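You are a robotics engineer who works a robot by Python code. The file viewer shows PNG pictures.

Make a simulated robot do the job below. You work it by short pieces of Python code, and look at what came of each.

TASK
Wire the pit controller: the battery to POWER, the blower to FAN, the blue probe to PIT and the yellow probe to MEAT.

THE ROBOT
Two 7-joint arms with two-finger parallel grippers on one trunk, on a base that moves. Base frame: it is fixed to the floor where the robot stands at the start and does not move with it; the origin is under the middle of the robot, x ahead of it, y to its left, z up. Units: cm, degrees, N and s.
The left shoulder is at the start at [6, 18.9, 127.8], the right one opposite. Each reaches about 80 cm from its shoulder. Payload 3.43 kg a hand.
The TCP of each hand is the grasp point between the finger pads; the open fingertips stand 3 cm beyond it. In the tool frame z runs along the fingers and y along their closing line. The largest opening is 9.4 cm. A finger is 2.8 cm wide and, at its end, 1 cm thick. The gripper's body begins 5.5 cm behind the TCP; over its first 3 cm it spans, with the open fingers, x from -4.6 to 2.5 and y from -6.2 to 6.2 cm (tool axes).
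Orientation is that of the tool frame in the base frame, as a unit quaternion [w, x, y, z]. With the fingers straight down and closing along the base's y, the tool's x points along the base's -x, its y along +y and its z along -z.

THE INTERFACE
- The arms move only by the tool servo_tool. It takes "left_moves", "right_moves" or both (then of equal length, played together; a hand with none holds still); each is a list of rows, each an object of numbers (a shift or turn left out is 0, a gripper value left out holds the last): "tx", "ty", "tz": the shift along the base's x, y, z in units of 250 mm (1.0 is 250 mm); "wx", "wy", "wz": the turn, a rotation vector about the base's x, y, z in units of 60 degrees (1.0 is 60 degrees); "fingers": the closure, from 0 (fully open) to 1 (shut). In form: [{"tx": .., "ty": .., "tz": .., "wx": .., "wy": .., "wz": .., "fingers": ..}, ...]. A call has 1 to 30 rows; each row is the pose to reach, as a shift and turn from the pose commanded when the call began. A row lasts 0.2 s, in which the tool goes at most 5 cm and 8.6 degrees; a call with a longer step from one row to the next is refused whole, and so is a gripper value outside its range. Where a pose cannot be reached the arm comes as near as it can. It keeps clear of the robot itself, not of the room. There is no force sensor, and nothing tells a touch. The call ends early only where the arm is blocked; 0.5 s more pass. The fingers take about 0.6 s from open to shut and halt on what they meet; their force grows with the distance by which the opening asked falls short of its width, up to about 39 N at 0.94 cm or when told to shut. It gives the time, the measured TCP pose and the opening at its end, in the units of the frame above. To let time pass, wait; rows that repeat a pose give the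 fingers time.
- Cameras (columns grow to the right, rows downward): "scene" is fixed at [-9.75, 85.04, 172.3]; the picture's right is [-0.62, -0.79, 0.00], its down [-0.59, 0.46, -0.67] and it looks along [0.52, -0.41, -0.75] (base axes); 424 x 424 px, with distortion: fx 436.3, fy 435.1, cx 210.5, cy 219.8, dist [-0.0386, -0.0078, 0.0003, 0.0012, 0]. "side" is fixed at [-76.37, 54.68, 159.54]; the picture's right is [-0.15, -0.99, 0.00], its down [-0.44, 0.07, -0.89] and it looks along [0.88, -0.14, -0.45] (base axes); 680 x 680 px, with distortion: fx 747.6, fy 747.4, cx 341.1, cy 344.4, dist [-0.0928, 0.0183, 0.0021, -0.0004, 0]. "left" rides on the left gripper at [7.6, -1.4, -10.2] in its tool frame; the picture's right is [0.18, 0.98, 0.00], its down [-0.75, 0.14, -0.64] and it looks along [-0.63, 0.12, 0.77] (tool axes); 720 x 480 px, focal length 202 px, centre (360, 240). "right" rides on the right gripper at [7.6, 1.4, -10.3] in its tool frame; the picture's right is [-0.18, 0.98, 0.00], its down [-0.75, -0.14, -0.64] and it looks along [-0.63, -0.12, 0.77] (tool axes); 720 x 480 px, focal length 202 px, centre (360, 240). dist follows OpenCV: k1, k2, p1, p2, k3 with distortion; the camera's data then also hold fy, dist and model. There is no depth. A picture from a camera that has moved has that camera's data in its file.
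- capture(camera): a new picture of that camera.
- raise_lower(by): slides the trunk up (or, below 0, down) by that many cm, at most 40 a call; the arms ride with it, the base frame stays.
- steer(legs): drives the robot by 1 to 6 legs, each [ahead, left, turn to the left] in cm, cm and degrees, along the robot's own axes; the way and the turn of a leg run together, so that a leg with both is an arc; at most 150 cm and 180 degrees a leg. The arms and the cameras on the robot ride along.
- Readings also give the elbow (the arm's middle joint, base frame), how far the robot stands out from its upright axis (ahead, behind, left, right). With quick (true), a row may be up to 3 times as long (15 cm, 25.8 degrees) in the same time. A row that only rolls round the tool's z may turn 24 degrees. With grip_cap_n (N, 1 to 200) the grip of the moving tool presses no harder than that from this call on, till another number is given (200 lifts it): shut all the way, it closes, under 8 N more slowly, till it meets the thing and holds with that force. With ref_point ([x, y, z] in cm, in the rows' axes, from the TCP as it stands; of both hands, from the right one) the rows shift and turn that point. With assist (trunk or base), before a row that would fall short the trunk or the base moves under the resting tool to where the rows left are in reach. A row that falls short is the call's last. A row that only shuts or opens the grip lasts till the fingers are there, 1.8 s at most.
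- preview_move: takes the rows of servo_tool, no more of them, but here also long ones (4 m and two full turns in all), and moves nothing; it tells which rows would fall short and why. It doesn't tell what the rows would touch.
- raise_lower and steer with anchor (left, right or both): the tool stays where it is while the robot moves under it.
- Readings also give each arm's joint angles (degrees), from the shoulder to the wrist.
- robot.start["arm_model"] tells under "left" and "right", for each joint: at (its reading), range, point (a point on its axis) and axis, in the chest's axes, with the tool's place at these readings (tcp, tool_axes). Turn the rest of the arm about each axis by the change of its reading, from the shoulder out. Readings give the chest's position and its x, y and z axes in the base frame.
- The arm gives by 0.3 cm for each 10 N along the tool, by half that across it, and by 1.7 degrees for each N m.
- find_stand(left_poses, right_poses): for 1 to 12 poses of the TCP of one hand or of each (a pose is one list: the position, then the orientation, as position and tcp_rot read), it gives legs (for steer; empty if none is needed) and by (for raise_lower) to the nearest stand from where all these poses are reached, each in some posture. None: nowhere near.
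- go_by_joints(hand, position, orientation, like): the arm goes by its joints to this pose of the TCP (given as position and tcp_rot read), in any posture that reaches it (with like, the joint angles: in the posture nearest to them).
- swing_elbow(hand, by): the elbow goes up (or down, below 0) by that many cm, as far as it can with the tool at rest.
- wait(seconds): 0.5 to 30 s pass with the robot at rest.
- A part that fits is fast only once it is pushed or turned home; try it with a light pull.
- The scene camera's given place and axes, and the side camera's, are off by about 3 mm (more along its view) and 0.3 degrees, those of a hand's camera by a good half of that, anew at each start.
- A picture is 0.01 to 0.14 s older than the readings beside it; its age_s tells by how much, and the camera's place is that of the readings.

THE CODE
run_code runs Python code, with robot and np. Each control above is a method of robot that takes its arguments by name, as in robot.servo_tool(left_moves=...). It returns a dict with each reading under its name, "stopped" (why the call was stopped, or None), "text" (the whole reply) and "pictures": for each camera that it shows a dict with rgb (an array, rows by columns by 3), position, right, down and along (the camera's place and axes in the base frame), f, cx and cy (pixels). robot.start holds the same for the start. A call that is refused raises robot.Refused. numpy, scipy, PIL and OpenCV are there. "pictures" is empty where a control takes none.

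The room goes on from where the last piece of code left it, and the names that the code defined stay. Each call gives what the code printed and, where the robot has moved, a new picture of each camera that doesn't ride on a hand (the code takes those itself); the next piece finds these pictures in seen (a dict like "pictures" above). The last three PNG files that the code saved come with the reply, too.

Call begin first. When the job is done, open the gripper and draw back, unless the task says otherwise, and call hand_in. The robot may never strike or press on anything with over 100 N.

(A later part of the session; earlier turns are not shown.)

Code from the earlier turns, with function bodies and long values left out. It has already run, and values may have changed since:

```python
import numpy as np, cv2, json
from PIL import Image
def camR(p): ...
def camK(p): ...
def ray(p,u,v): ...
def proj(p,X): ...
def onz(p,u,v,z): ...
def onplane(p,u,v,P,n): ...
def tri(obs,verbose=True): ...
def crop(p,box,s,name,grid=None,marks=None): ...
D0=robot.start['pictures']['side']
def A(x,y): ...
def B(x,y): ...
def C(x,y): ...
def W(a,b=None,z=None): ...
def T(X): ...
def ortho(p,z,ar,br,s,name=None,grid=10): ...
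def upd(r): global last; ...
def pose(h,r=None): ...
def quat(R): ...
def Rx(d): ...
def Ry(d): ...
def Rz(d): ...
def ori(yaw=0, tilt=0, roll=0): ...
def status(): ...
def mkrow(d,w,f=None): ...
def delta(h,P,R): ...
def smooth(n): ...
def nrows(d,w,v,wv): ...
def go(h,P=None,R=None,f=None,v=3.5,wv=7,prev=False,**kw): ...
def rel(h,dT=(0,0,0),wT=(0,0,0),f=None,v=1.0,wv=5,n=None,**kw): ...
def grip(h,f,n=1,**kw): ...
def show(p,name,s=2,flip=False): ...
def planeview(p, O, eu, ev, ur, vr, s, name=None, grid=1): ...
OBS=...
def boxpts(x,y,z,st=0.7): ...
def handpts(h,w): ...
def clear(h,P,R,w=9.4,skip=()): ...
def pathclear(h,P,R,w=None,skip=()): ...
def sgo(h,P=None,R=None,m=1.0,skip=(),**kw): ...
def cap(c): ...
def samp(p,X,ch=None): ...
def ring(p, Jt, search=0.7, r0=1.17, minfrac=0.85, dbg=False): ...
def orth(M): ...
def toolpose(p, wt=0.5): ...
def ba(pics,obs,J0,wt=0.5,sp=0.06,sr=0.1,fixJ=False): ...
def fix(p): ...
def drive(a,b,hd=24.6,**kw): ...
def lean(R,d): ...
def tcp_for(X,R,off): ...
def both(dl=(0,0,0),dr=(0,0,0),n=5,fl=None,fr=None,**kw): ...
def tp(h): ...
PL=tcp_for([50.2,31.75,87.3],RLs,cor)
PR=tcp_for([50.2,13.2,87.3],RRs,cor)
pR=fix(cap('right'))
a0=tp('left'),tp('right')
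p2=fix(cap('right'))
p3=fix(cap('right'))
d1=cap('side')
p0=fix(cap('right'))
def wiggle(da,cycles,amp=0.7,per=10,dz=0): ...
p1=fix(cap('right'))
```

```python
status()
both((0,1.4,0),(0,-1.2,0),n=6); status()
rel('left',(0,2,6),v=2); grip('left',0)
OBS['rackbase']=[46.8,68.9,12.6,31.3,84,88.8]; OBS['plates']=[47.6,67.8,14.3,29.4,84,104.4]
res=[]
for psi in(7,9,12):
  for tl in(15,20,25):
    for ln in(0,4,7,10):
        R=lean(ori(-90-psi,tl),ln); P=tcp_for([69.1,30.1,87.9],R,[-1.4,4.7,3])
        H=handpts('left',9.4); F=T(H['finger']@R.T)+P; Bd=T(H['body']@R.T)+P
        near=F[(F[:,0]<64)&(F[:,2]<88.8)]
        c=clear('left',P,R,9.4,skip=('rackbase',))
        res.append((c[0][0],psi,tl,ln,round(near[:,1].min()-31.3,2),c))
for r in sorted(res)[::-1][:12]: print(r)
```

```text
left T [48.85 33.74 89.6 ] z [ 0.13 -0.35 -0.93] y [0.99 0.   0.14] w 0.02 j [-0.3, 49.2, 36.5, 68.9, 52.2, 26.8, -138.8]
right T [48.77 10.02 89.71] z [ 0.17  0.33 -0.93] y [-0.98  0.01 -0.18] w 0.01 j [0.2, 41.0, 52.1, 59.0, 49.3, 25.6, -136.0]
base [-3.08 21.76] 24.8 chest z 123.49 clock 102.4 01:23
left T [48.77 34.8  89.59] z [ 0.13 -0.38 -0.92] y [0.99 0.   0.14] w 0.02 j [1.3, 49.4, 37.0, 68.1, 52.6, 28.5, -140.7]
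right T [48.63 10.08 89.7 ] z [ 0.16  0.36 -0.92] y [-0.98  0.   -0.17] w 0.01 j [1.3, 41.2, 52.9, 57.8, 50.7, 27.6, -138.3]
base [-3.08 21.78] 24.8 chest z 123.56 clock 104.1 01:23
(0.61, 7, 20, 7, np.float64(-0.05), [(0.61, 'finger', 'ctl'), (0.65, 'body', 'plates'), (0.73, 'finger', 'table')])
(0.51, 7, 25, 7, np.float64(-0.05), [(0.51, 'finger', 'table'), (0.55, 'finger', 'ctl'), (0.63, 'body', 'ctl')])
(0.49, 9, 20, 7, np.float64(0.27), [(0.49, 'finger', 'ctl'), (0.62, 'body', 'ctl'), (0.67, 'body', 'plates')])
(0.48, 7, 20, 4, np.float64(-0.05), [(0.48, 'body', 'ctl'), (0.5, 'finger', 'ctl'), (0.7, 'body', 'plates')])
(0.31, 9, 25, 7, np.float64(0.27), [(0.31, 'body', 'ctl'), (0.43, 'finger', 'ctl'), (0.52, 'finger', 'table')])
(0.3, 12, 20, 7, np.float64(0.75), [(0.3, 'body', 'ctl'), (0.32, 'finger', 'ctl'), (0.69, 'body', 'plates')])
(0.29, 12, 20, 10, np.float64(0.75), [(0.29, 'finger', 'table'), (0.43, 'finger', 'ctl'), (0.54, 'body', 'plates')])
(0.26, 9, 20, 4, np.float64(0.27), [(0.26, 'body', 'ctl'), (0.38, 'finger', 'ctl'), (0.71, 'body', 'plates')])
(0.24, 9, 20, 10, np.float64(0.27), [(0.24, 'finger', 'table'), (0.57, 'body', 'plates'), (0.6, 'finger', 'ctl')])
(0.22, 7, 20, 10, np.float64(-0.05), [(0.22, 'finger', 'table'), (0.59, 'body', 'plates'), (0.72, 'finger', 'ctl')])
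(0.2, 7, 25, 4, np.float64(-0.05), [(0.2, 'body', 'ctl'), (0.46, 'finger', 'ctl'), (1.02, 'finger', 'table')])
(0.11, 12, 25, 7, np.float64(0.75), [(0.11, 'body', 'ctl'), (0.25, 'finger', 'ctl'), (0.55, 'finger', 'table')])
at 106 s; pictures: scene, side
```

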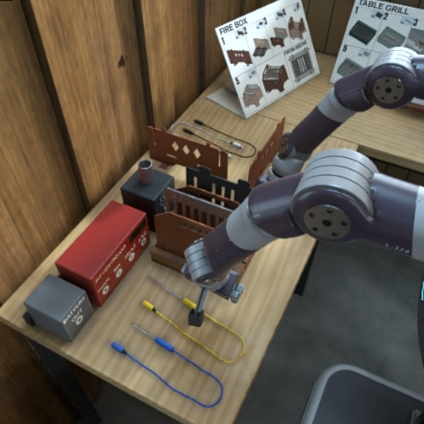

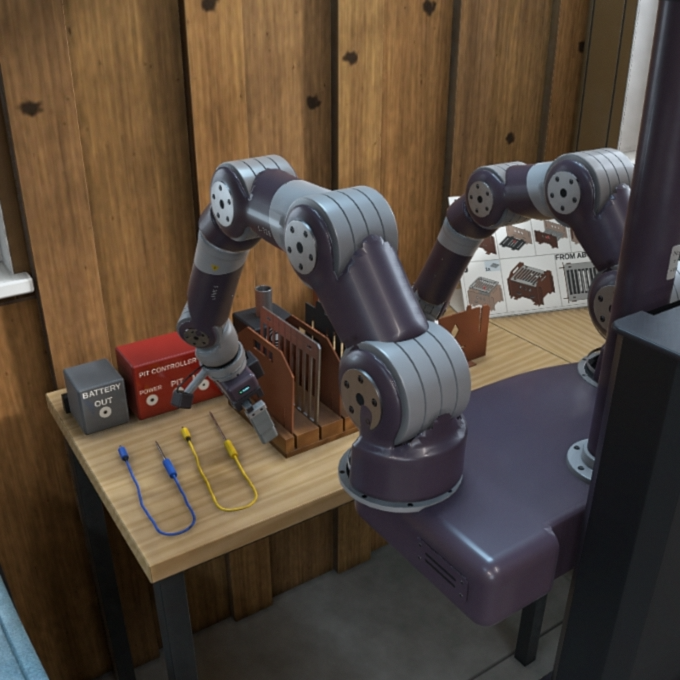

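```python
rel('right',(-1,-1.5,1),v=1)
r=upd(robot.steer(legs=[[8,0,0]],anchor='both')); status()
RH=lean(ori(-98,20),5.5); hk=[-1.4,4.7,3]
PH=tcp_for([69.2,30.1,87.75],RH,hk); print(PH,clear('left',PH,RH,9.4,skip=('rackbase',)))
print(go('left',PH,RH,prev=True))
sgo('left',PH+[-3,3,5],RH); sgo('left',PH+[-0.3,2,1.5],RH,m=0.6,v=1.2); upd(robot.wait(seconds=0.5)); status(); print(tp('left')-PH)
pL=fix(cap('left')); show(pL,'a.png',2,True)
a=ortho(pL,85.0,(56,76),(25,40),44,None,1); b=ortho(pL,88.75,(56,76),(25,40),44,None,1); Image.fromarray(np.hstack([a,b])).save('b.png')
```

```text
left T [48.81 36.73 95.64] z [ 0.13 -0.37 -0.92] y [ 0.99 -0.    0.14] w 9.36 j [4.8, 23.8, 51.0, 85.3, 60.3, 26.1, -152.9]
right T [47.37  8.43 90.68] z [ 0.16  0.35 -0.92] y [-0.98  0.   -0.17] w 0.01 j [4.3, 18.7, 75.5, 66.3, 64.3, 24.0, -156.4]
base [ 5.19 22.48] 24.5 chest z 123.6 clock 109.7 01:24
[64.67 33.07 89.66] [(0.39, 'finger', 'ctl'), (0.45, 'body', 'ctl'), (0.67, 'body', 'plates')]
every row is in reach
left T [64.43 35.14 91.31] z [ 0.05 -0.34 -0.94] y [ 0.99 -0.14  0.1 ] w 9.36 j [0.6, 67.4, 18.4, 49.1, 28.0, 46.0, -119.8]
right T [47.39  8.42 90.67] z [ 0.16  0.35 -0.92] y [-0.98  0.   -0.17] w 0.01 j [4.3, 18.5, 75.6, 66.4, 64.4, 24.0, -156.5]
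base [ 5.18 22.48] 24.5 chest z 123.49 clock 113.0 01:24
[-0.24  2.07  1.65]
at 113 s; pictures: scene, side, a.png, b.png
```

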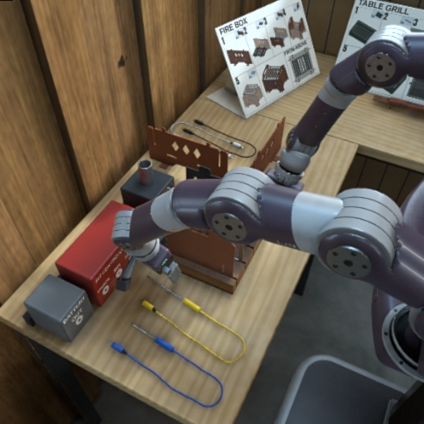

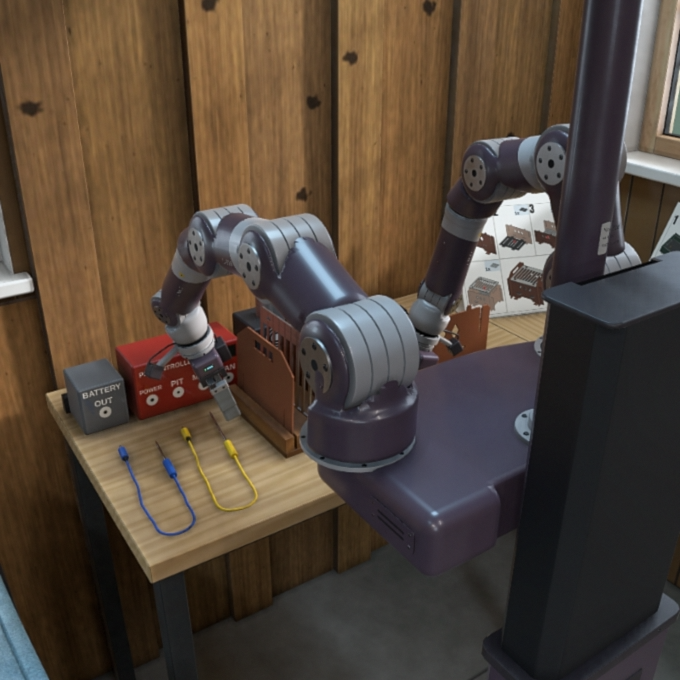

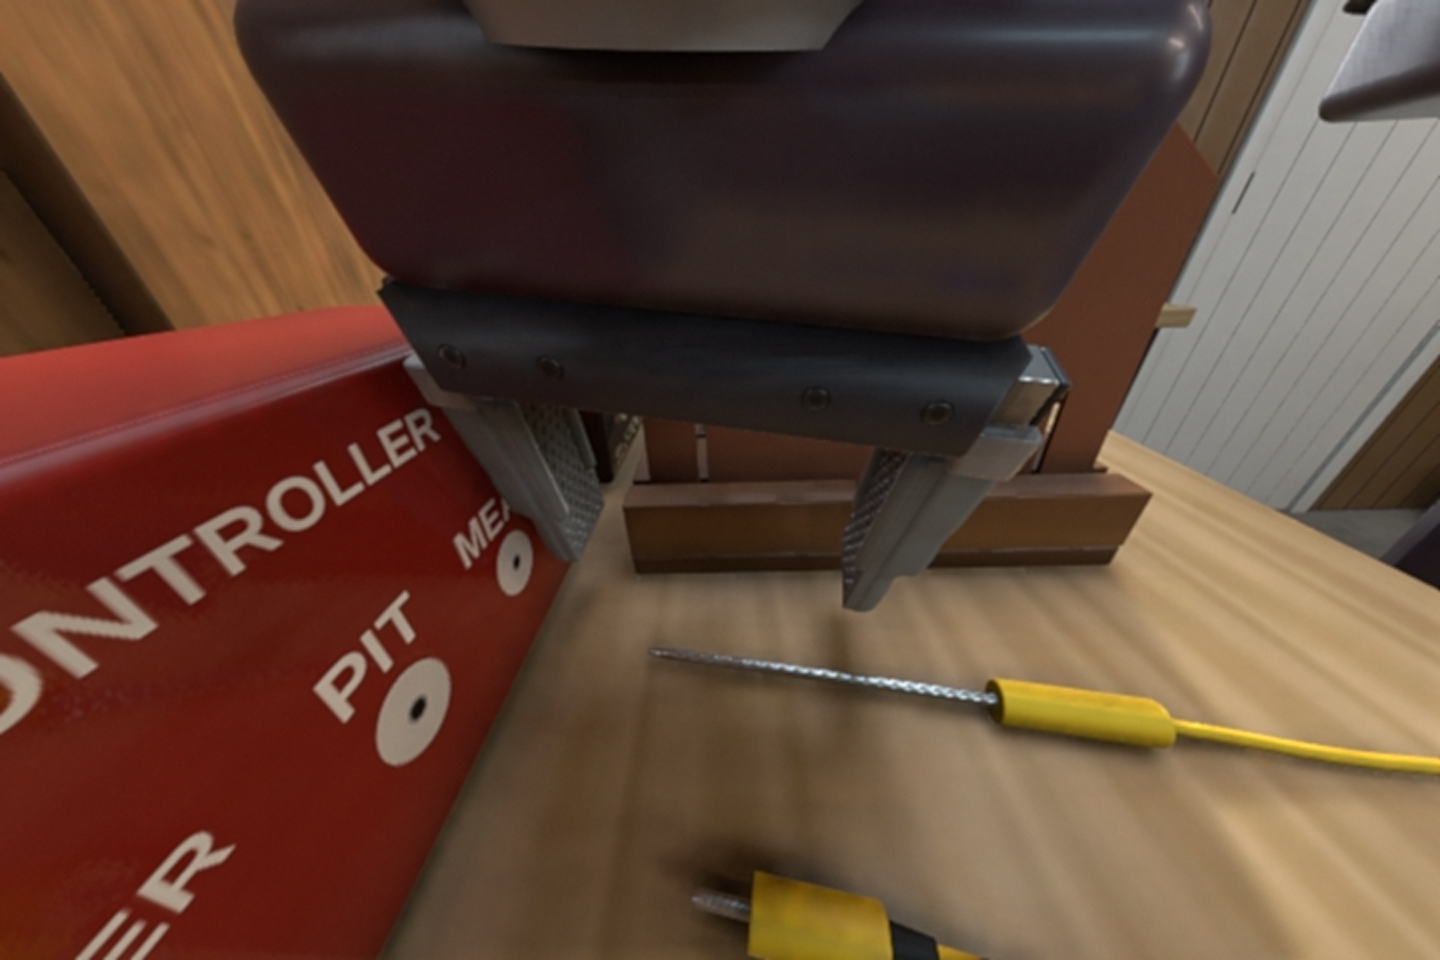

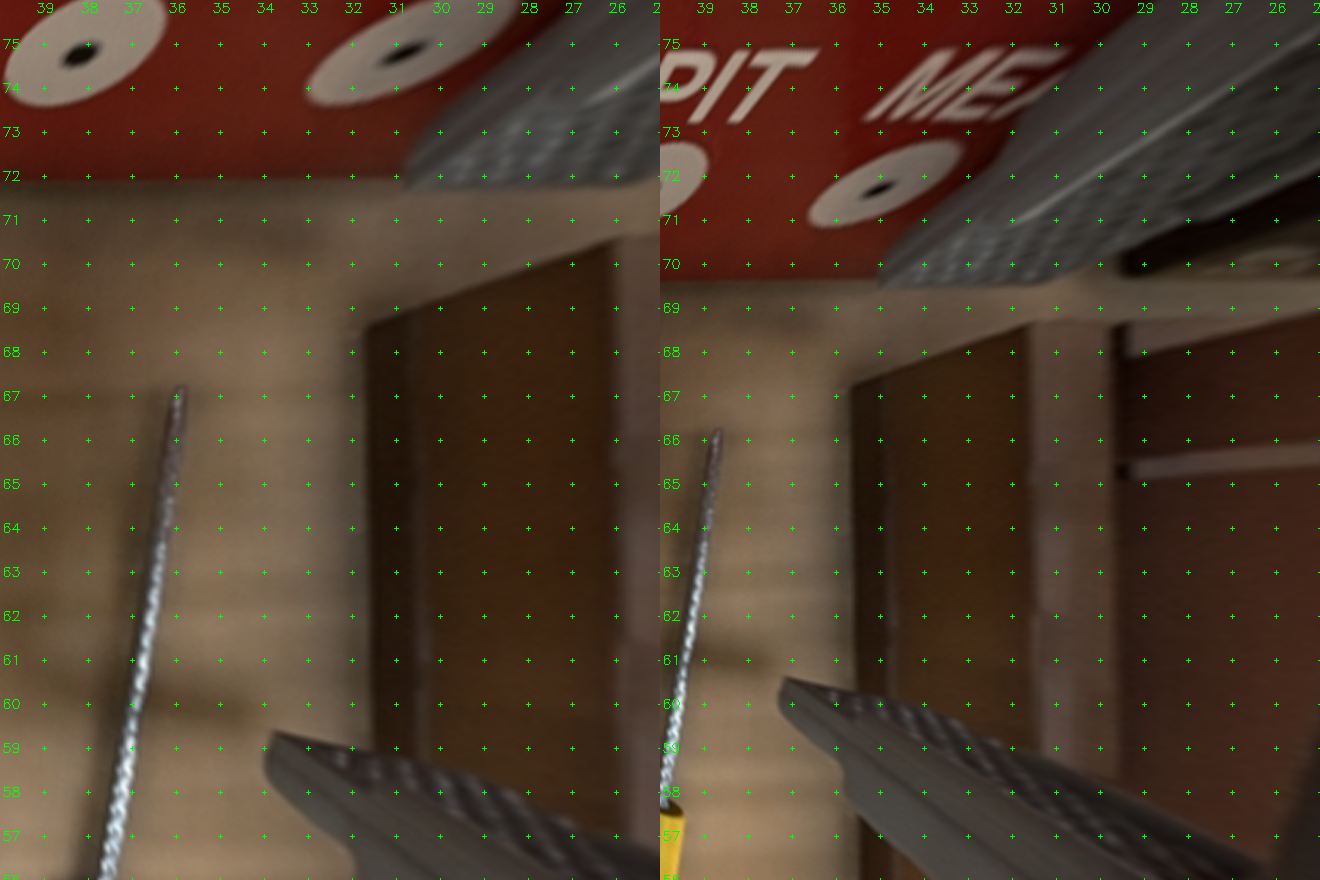

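```python
PH=tcp_for([68.95,30.5,87.75],RH,hk)
OBS['rackbase']=[46.7,68.7,12.6,31.6,84,88.8]
for yw,tl,ln in((60,22,0),(60,28,0),(45,28,0),(70,22,-5),(90,22,-8)):
    R=lean(ori(yw,tl),ln); F=T(handpts('right',0)['finger']@R.T); F=F[F[:,2]<F[:,2].min()+2.6]; i=np.argmax(F[:,1]); P=np.array([49.2,12.3,86.0])-[F[i,0],F[i,1],F[:,2].min()]
    d,w=delta('right',P,R); rows=[mkrow(d*s,w*s) for s in smooth(8)]+[mkrow(d+W(-9,0,0)*s,w) for s in smooth(9)]
    print(yw,tl,ln,P,clear('right',P,R,0,skip=('rackbase',)),robot.preview_move(right_moves=rows)['text'][:150])
```

```text
60 22 0 [48.86  9.7  89.31] [(1.0, 'finger', 'table'), (1.15, 'body', 'plates'), (2.0, 'finger', 'plates')] every row is in reach
60 28 0 [48.74  9.51 89.31] [(1.0, 'finger', 'table'), (2.0, 'finger', 'plates'), (2.1, 'body', 'plates')] every row is in reach
45 28 0 [48.04  9.72 89.31] [(1.0, 'finger', 'table'), (1.46, 'body', 'plates'), (2.0, 'finger', 'plates')] every row is in reach
70 22 -5 [49.51  9.68 89.37] [(1.0, 'finger', 'table'), (1.32, 'body', 'plates'), (1.39, 'body', 'stand2')] every row is in reach
90 22 -8 [49.51  9.88 89.41] [(0.0, 'body', 'stand2'), (1.0, 'finger', 'table'), (2.0, 'finger', 'plates')] every row is in reach
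at 113 s; pictures: scene, side
```

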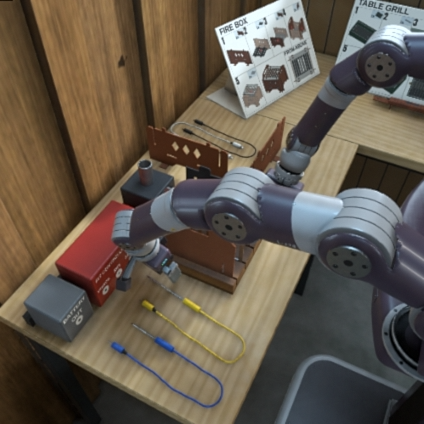

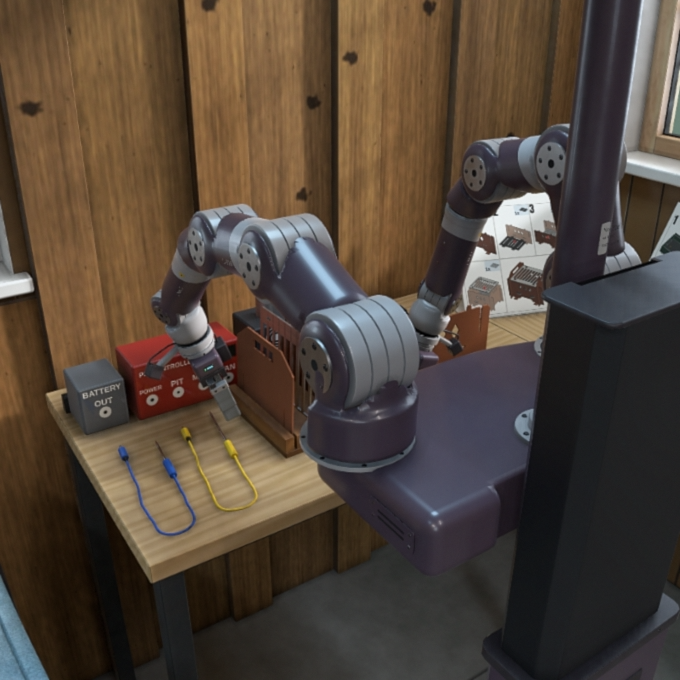

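```python
RG=ori(62,27); F=T(handpts('right',0)['finger']@RG.T); F=F[F[:,2]<F[:,2].min()+2.6]; i=np.argmax(F[:,1]); PG=np.array([49.4,12.3,86.0])-[F[i,0],F[i,1],F[:,2].min()]
sgo('right',PG+[-0.5,-1,0.5],RG,m=0.5,v=1); go('right',PG,RG,v=0.5)
go('left',PH+[0,1.2,0.2],RH,v=0.6); print(tp('left')-PH); go('left',PH,RH,v=0.4); print(tp('left')-PH,tp('right')-PG)
p0=fix(cap('left'))
both((-1,0,0),(-0.3,0,0),n=6); print(tp('left')-PH,tp('right')-PG)
both((-1,0,0),(-0.7,0,0),n=6); print(tp('left')-PH,tp('right')-PG); upd(robot.wait(seconds=0.5)); status()
p1=fix(cap('left'))
Image.fromarray(np.vstack([crop(p['rgb'][::-1,::-1],(200,180,620,340),3,None) for p in(p0,p1)])).save('a.png')
Image.fromarray(np.hstack([ortho(p,85.0,(42,74),(27,40),30,None,1) for p in(p0,p1)])).save('b.png')
```

```text
[-0.09  1.13  0.2 ]
[-0.04  0.14  0.1 ] [-0.12 -0.06 -0.06]
[-0.41  0.08  0.1 ] [-0.05 -0.17 -0.15]
[-1.49  0.17  0.09] [-0.93 -0.13 -0.09]
left T [62.92 33.64 89.76] z [ 0.06 -0.34 -0.94] y [ 0.99 -0.12  0.1 ] w 9.41 j [-1.1, 64.9, 22.2, 52.5, 31.1, 40.9, -120.9]
right T [48.14  9.4  89.24] z [ 0.22  0.4  -0.89] y [-0.88  0.47 -0.  ] w 0.01 j [4.4, 21.7, 77.0, 64.1, 79.0, 25.2, -141.3]
base [ 5.18 22.47] 24.5 chest z 123.62 clock 121.3 01:24
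at 121 s; pictures: scene, side, a.png, b.png
```

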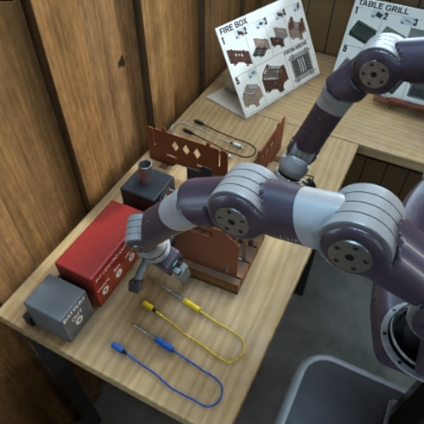

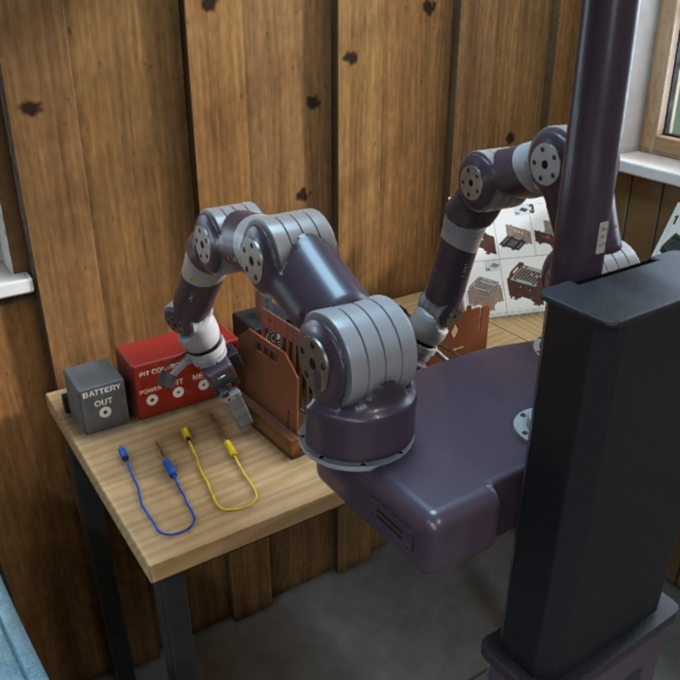

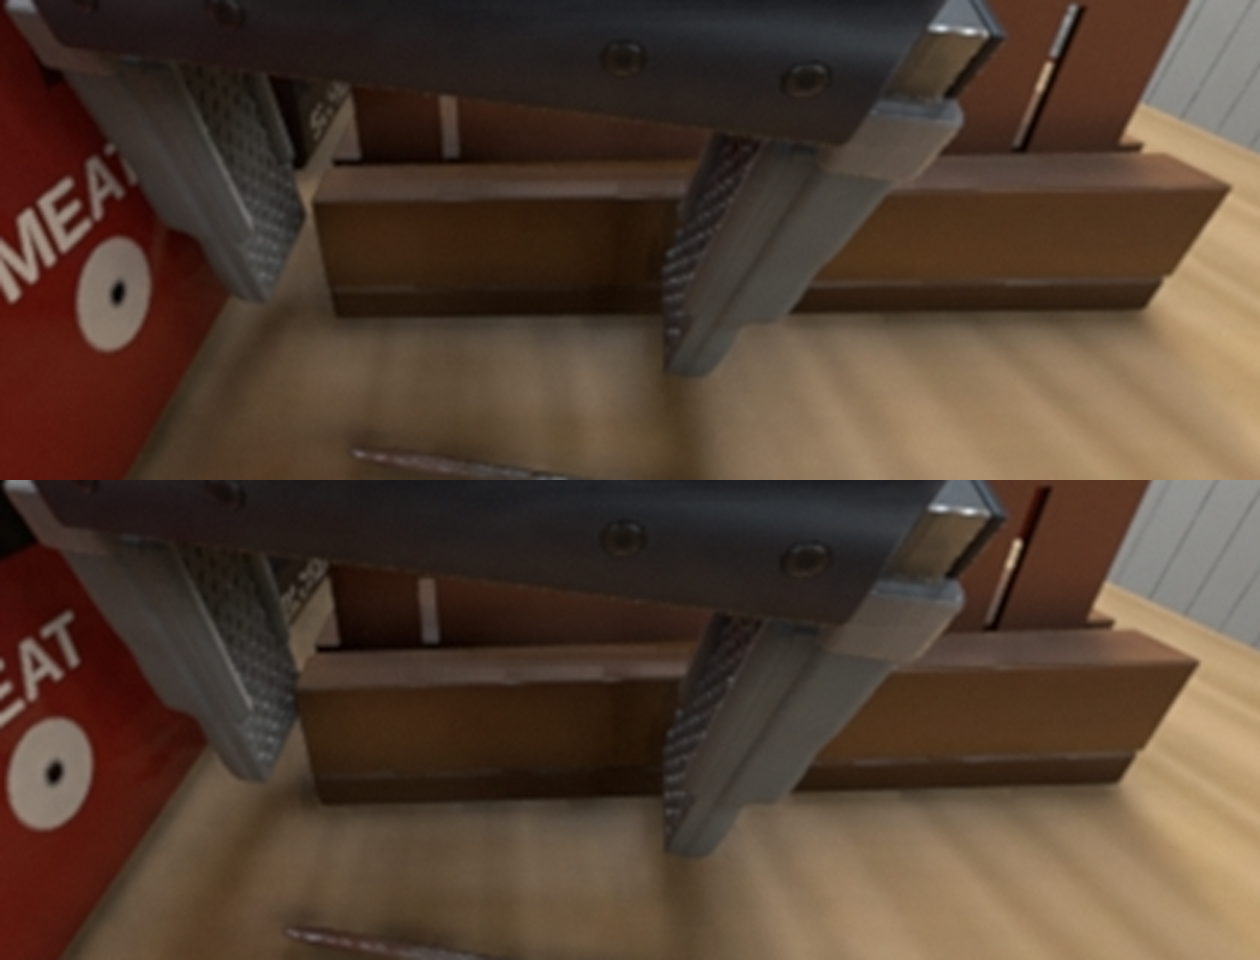

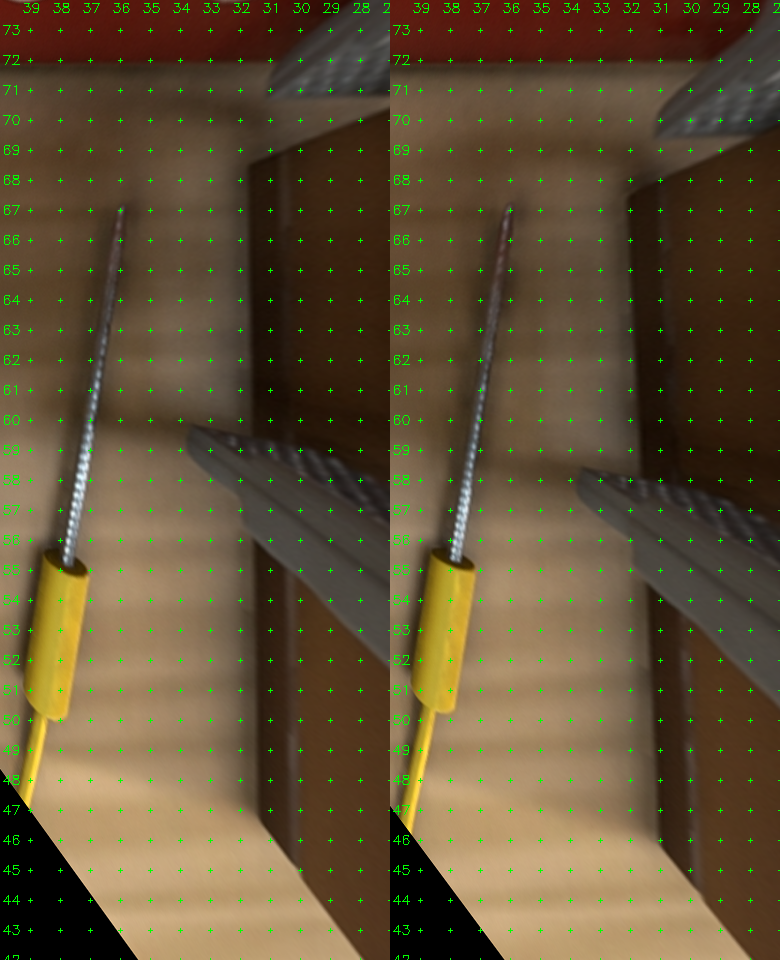

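```python
both((-2,0,0),(-1.3,0.1,0),n=10); print(tp('left')-PH,tp('right')-PG)
both((-2,0,0),(-1.8,0.1,0),n=10); print(tp('left')-PH,tp('right')-PG); upd(robot.wait(seconds=0.5)); status()
p1=fix(cap('left')); p2=fix(cap('right'))
Image.fromarray(np.vstack([crop(p1['rgb'][::-1,::-1],(200,180,620,340),3,None),crop(p2['rgb'][::-1,::-1],(250,160,670,320),3,None)])).save('a.png')
Image.fromarray(np.hstack([ortho(p1,85.0,(38,74),(27,40),26,None,1),ortho(p2,85.0,(38,74),(6,19),26,None,1)])).save('b.png')
```

```text
[-3.2   0.17  0.25] [-1.97 -0.14  0.18]
[-5.18  0.37  0.23] [-3.74 -0.01  0.22]
left T [59.23 33.84 89.89] z [ 0.06 -0.34 -0.94] y [ 0.99 -0.12  0.11] w 9.41 j [-1.0, 55.1, 30.5, 61.8, 37.0, 33.9, -128.3]
right T [45.32  9.52 89.52] z [ 0.22  0.4  -0.89] y [-0.88  0.47 -0.01] w 0.01 j [4.7, 13.9, 85.3, 65.6, 83.7, 24.8, -146.6]
base [ 5.18 22.48] 24.5 chest z 123.5 clock 126.5 01:25
at 127 s; pictures: scene, side, a.png, b.png
```

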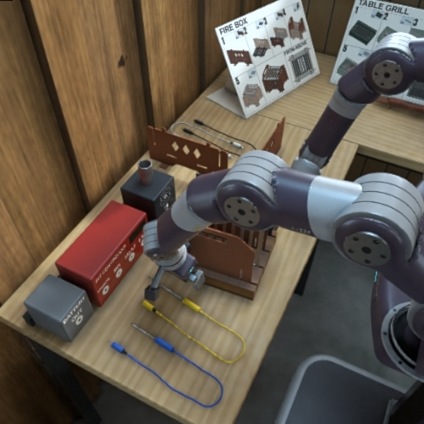

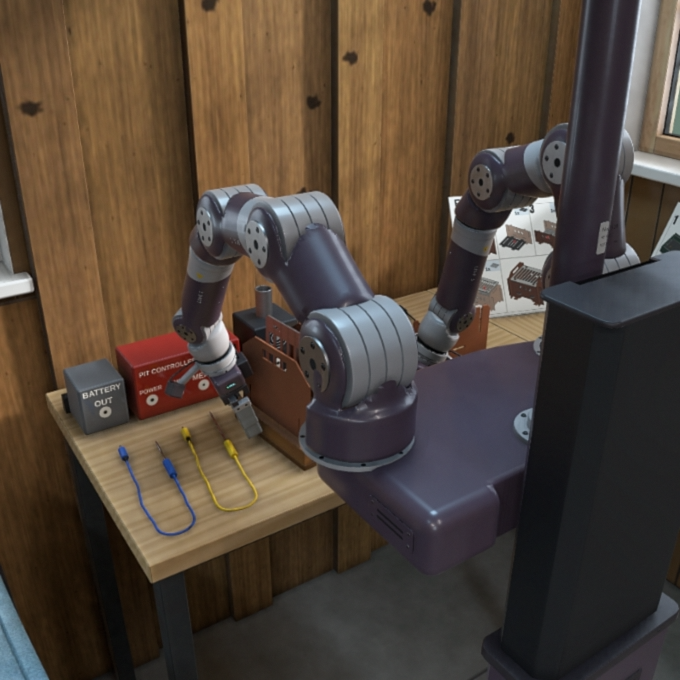

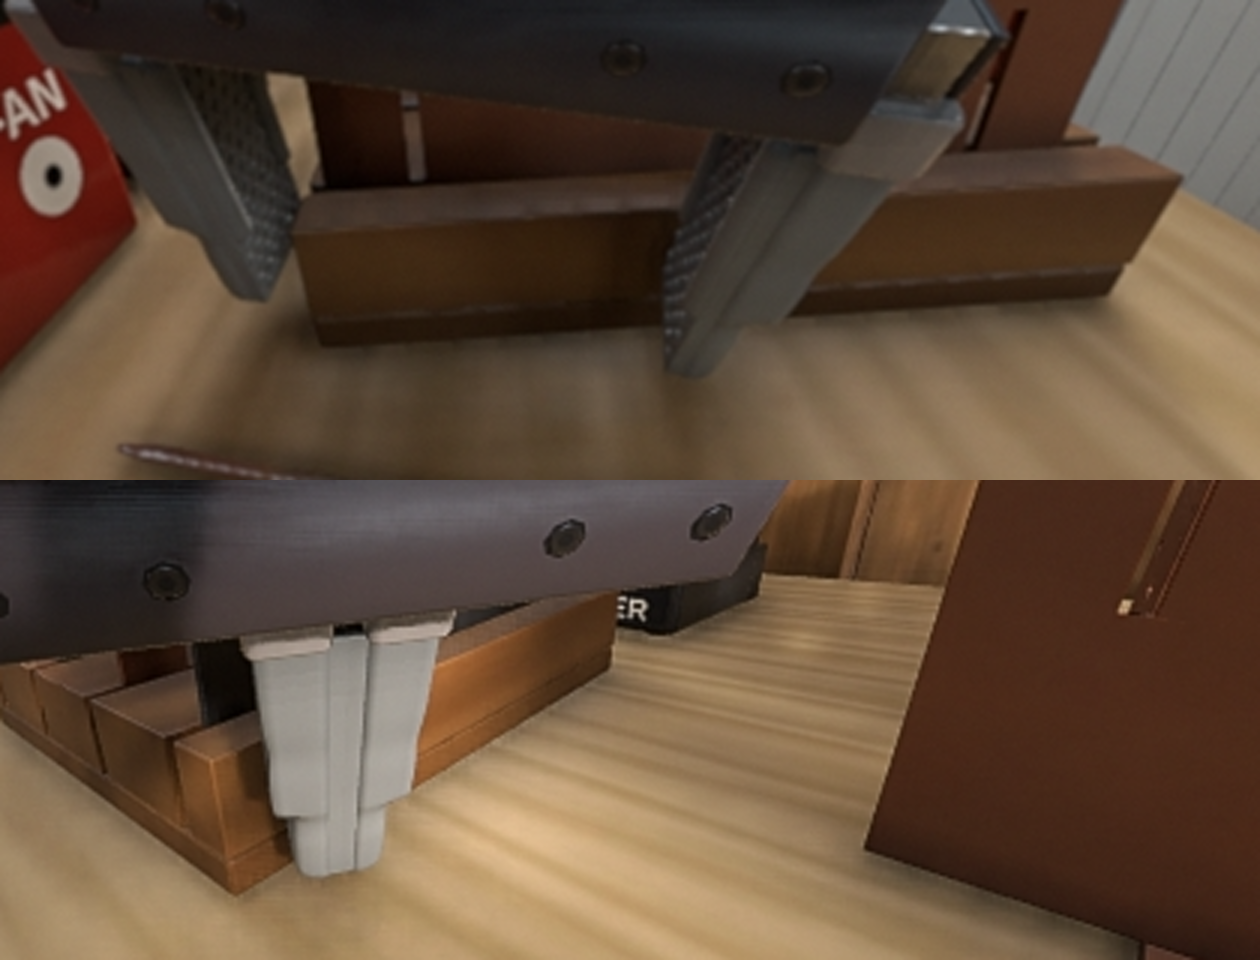

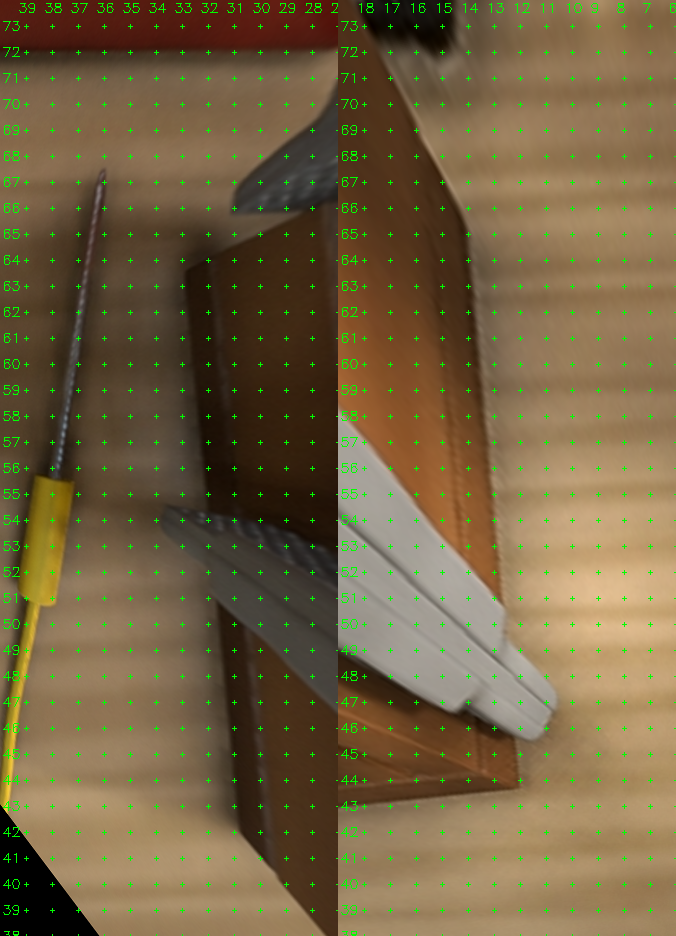

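```python
both((1.0,0.5,0),(0.3,-0.9,0),n=6); a0=tp('left'),tp('right'); print(a0[0]-PH,a0[1]-PG)
r=upd(robot.steer(legs=[[-9,0,0]],anchor='both')); print(tp('left')-a0[0],tp('right')-a0[1]); status()
print(robot.preview_move(left_moves=[mkrow(W(-13,-1.5,0)*x,np.zeros(3)) for x in smooth(16)],right_moves=[mkrow(W(-12,1,0)*x,np.zeros(3)) for x in smooth(16)])['text'])
p1=fix(cap('left')); p2=fix(cap('right'))
Image.fromarray(np.vstack([crop(p1['rgb'][::-1,::-1],(200,180,620,340),3,None),crop(p2['rgb'][::-1,::-1],(250,160,670,320),3,None)])).save('a.png')
```

```text
[-4.97  0.53 -0.02] [-3.7  -0.74 -0.11]
[-0.02 -0.08  0.12] [-0.27 -0.08  0.02]
left T [59.43 33.92 89.76] z [ 0.04 -0.34 -0.94] y [ 0.99 -0.13  0.09] w 9.35 j [-0.5, 81.7, 9.2, 35.2, 24.9, 53.9, -113.1]
right T [45.09  8.71 89.22] z [ 0.22  0.4  -0.89] y [-0.88  0.47 -0.  ] w 0.01 j [4.9, 34.5, 62.2, 61.6, 69.9, 26.6, -131.6]
base [-3.04 22.23] 24.8 chest z 123.62 clock 130.6 01:25
every row is in reach
at 131 s; pictures: scene, side, a.png
```

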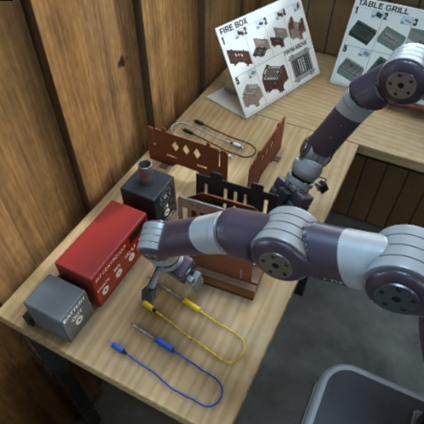

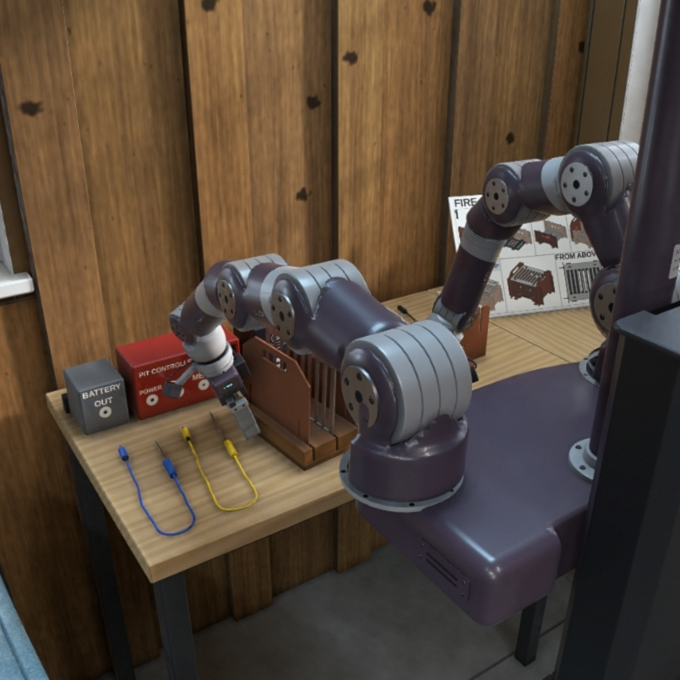

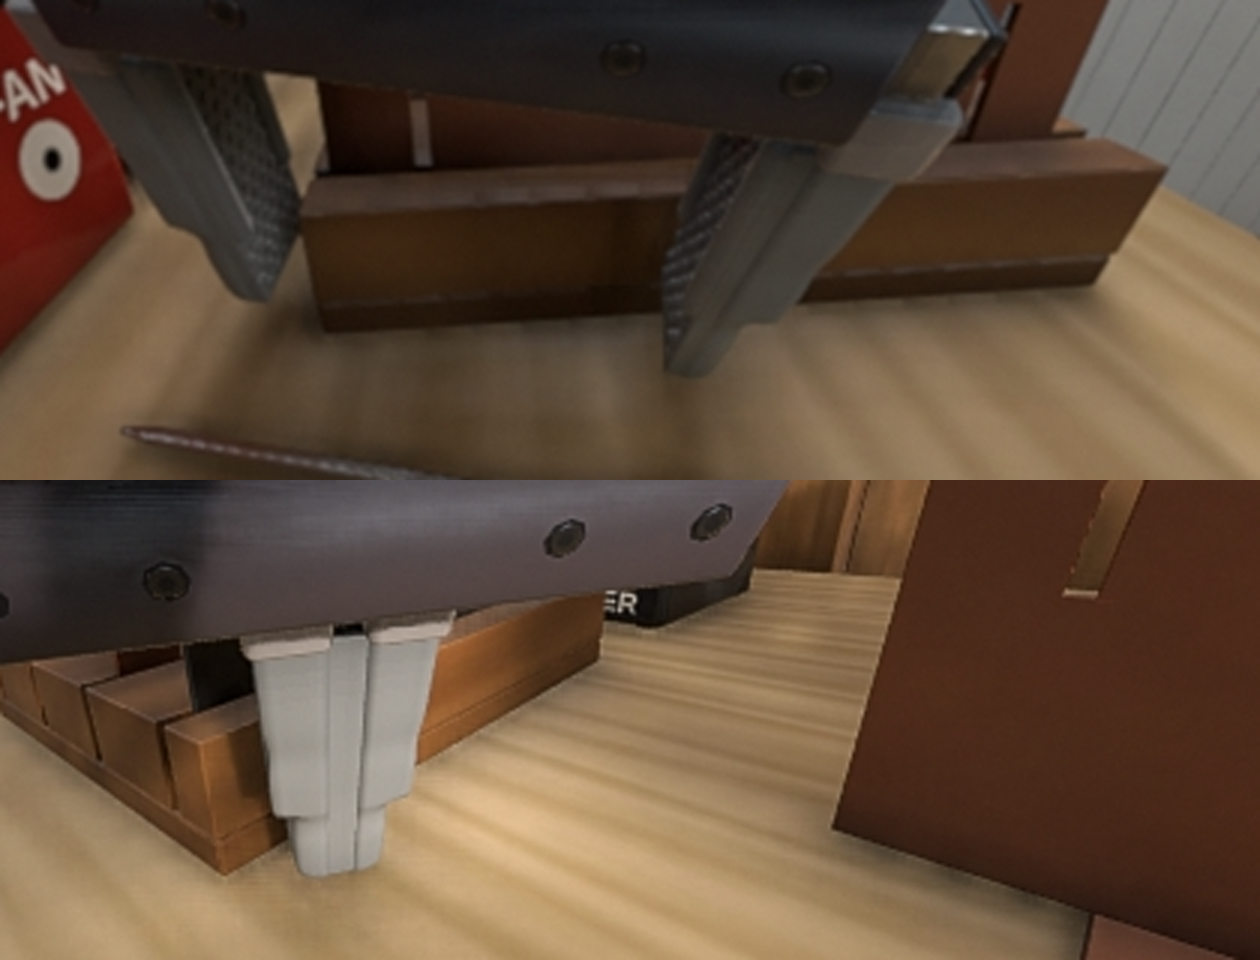

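```python
both((-0.6,-0.45,-0.05),(0.3,0.9,0),n=6)
both((-3.4,-0.3,0),(-3,0.1,0),n=14); print(tp('left')-PH,tp('right')-PG)
both((-3,-0.3,0),(-3,0.1,0),n=14); print(tp('left')-PH,tp('right')-PG); upd(robot.wait(seconds=0.5)); status()
p1=fix(cap('left')); p2=fix(cap('right'))
Image.fromarray(np.vstack([crop(p1['rgb'][::-1,::-1],(200,180,620,340),3,None),crop(p2['rgb'][::-1,::-1],(250,160,670,320),3,None)])).save('a.png')
Image.fromarray(np.hstack([ortho(p1,85.0,(30,66),(27,42),26,None,1),ortho(p2,85.0,(30,66),(6,19),26,None,1)])).save('b.png')
```

```text
[-8.37  0.2   0.3 ] [-6.29 -0.16  0.09]
[-11.34  -0.09   0.38] [-9.35 -0.07  0.11]
left T [53.03 33.38 90.04] z [ 0.06 -0.33 -0.94] y [ 0.99 -0.13  0.11] w 9.4 j [-1.5, 59.3, 27.2, 57.0, 33.1, 36.9, -123.9]
right T [39.66  9.45 89.42] z [ 0.22  0.4  -0.89] y [-0.88  0.48 -0.01] w 0.01 j [4.3, 19.8, 78.8, 64.5, 80.4, 24.6, -142.5]
base [-3.03 22.23] 24.8 chest z 123.65 clock 138.9 01:26
at 139 s; pictures: scene, side, a.png, b.png
```

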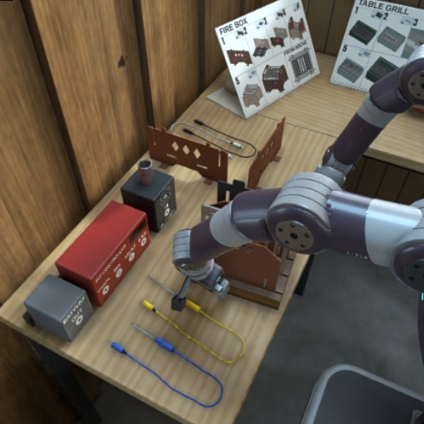

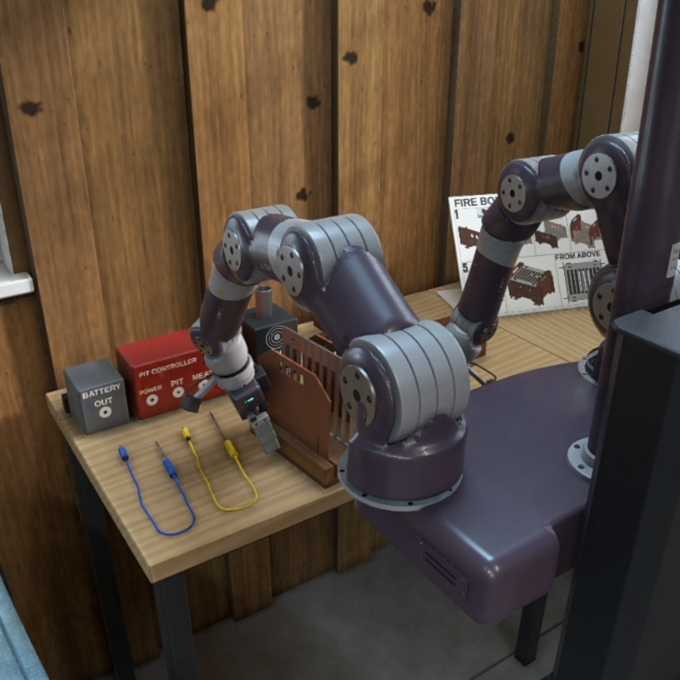

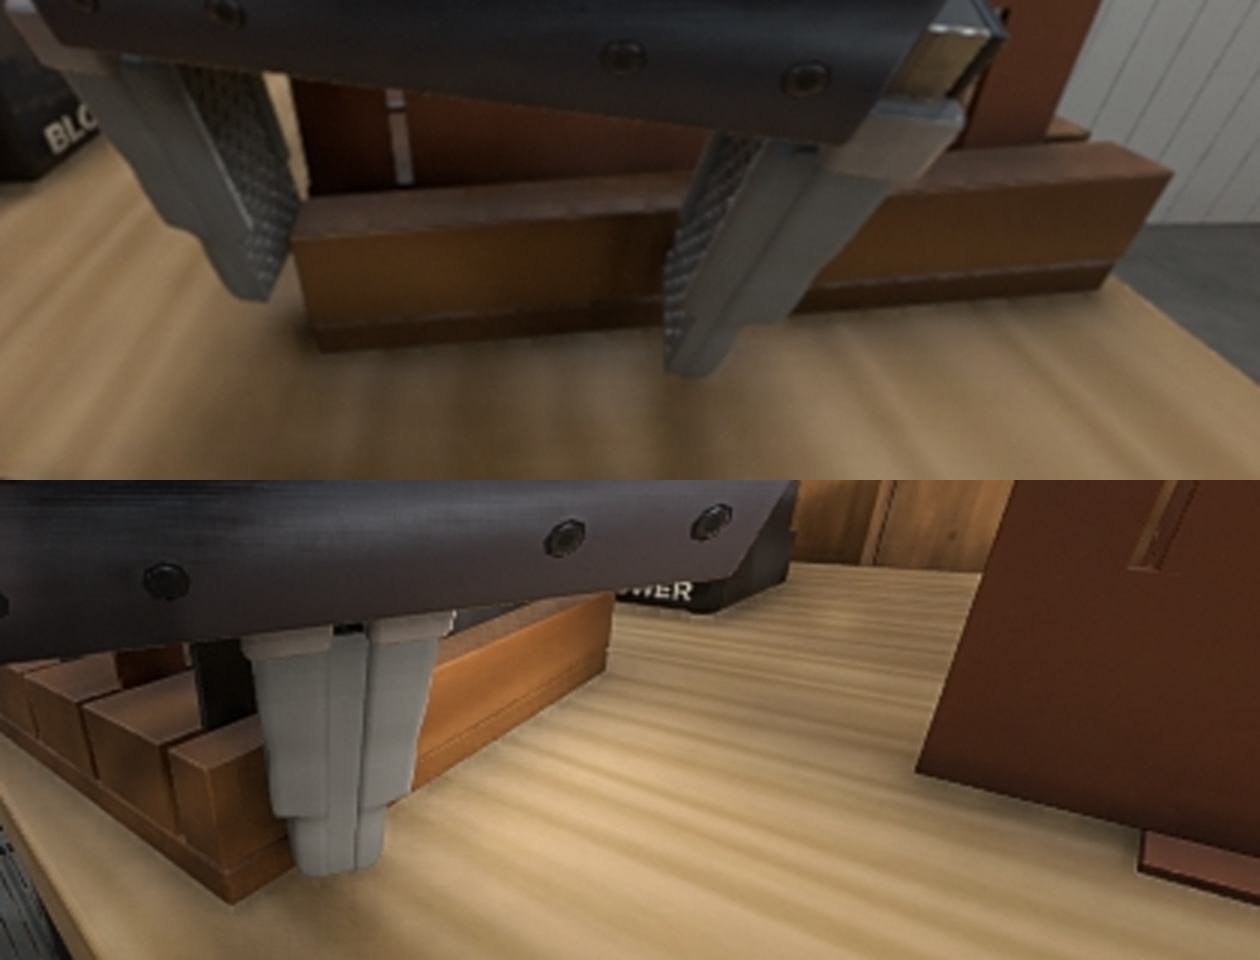

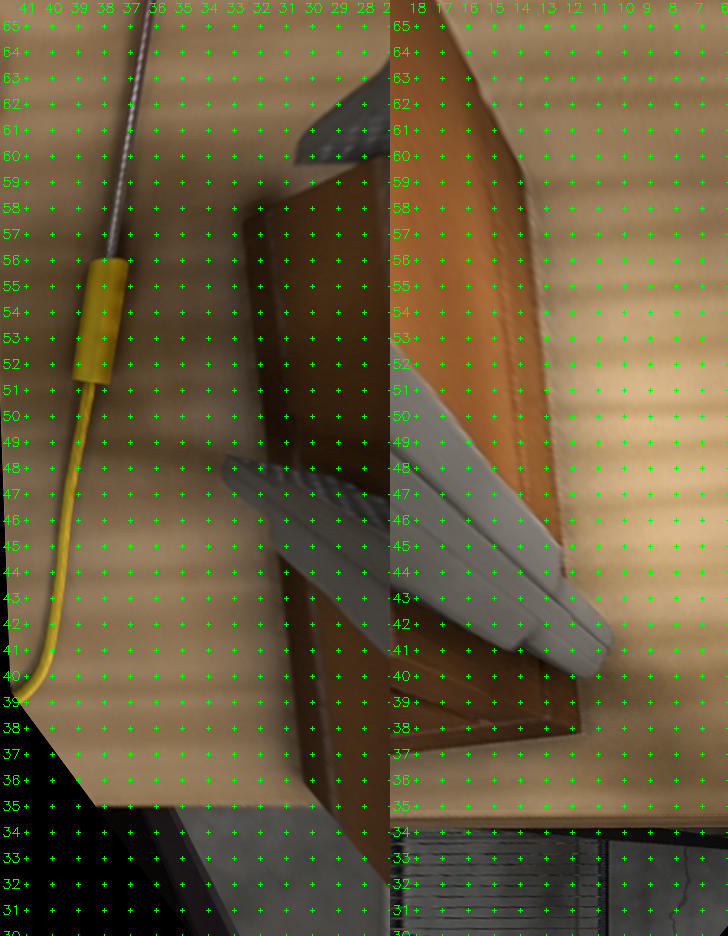

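```python
print(robot.preview_move(left_moves=[mkrow(W(-6.5,-.5,0)*x,np.zeros(3)) for x in smooth(8)],right_moves=[mkrow(W(-6.5,0,0)*x,np.zeros(3)) for x in smooth(8)])['text'])
both((-3.1,-0.2,-0.1),(-3.1,0.1,0),n=14); print(tp('left')-PH,tp('right')-PG)
both((-3.1,-0.2,-0.05),(-3.1,0.1,0),n=14); print(tp('left')-PH,tp('right')-PG)
both((1.2,0.8,0),(0,-1.2,0),n=6)
upd(robot.wait(seconds=0.5)); status()
p1=fix(cap('left')); p2=fix(cap('right'))
Image.fromarray(np.vstack([crop(p1['rgb'][::-1,::-1],(200,180,620,340),3,None),crop(p2['rgb'][::-1,::-1],(250,160,670,320),3,None)])).save('a.png')
Image.fromarray(np.hstack([ortho(p1,85.0,(26,62),(27,42),26,None,1),ortho(p2,85.0,(26,62),(6,19),26,None,1)])).save('b.png')
```

```text
every row is in reach
[-14.31  -0.17   0.28] [-12.63  -0.08   0.25]
[-17.28  -0.36   0.39] [-15.77  -0.01   0.19]
left T [47.35 33.29 89.49] z [ 0.04 -0.34 -0.94] y [ 0.99 -0.13  0.09] w 9.37 j [-1.4, 50.0, 37.6, 65.5, 41.6, 30.8, -134.2]
right T [33.31  8.75 89.16] z [ 0.22  0.4  -0.89] y [-0.88  0.47 -0.  ] w 0.01 j [6.8, 7.5, 93.3, 67.6, 88.8, 25.2, -154.6]
base [-3.04 22.22] 24.8 chest z 124.09 clock 147.0 01:26
at 147 s; pictures: scene, side, a.png, b.png
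```

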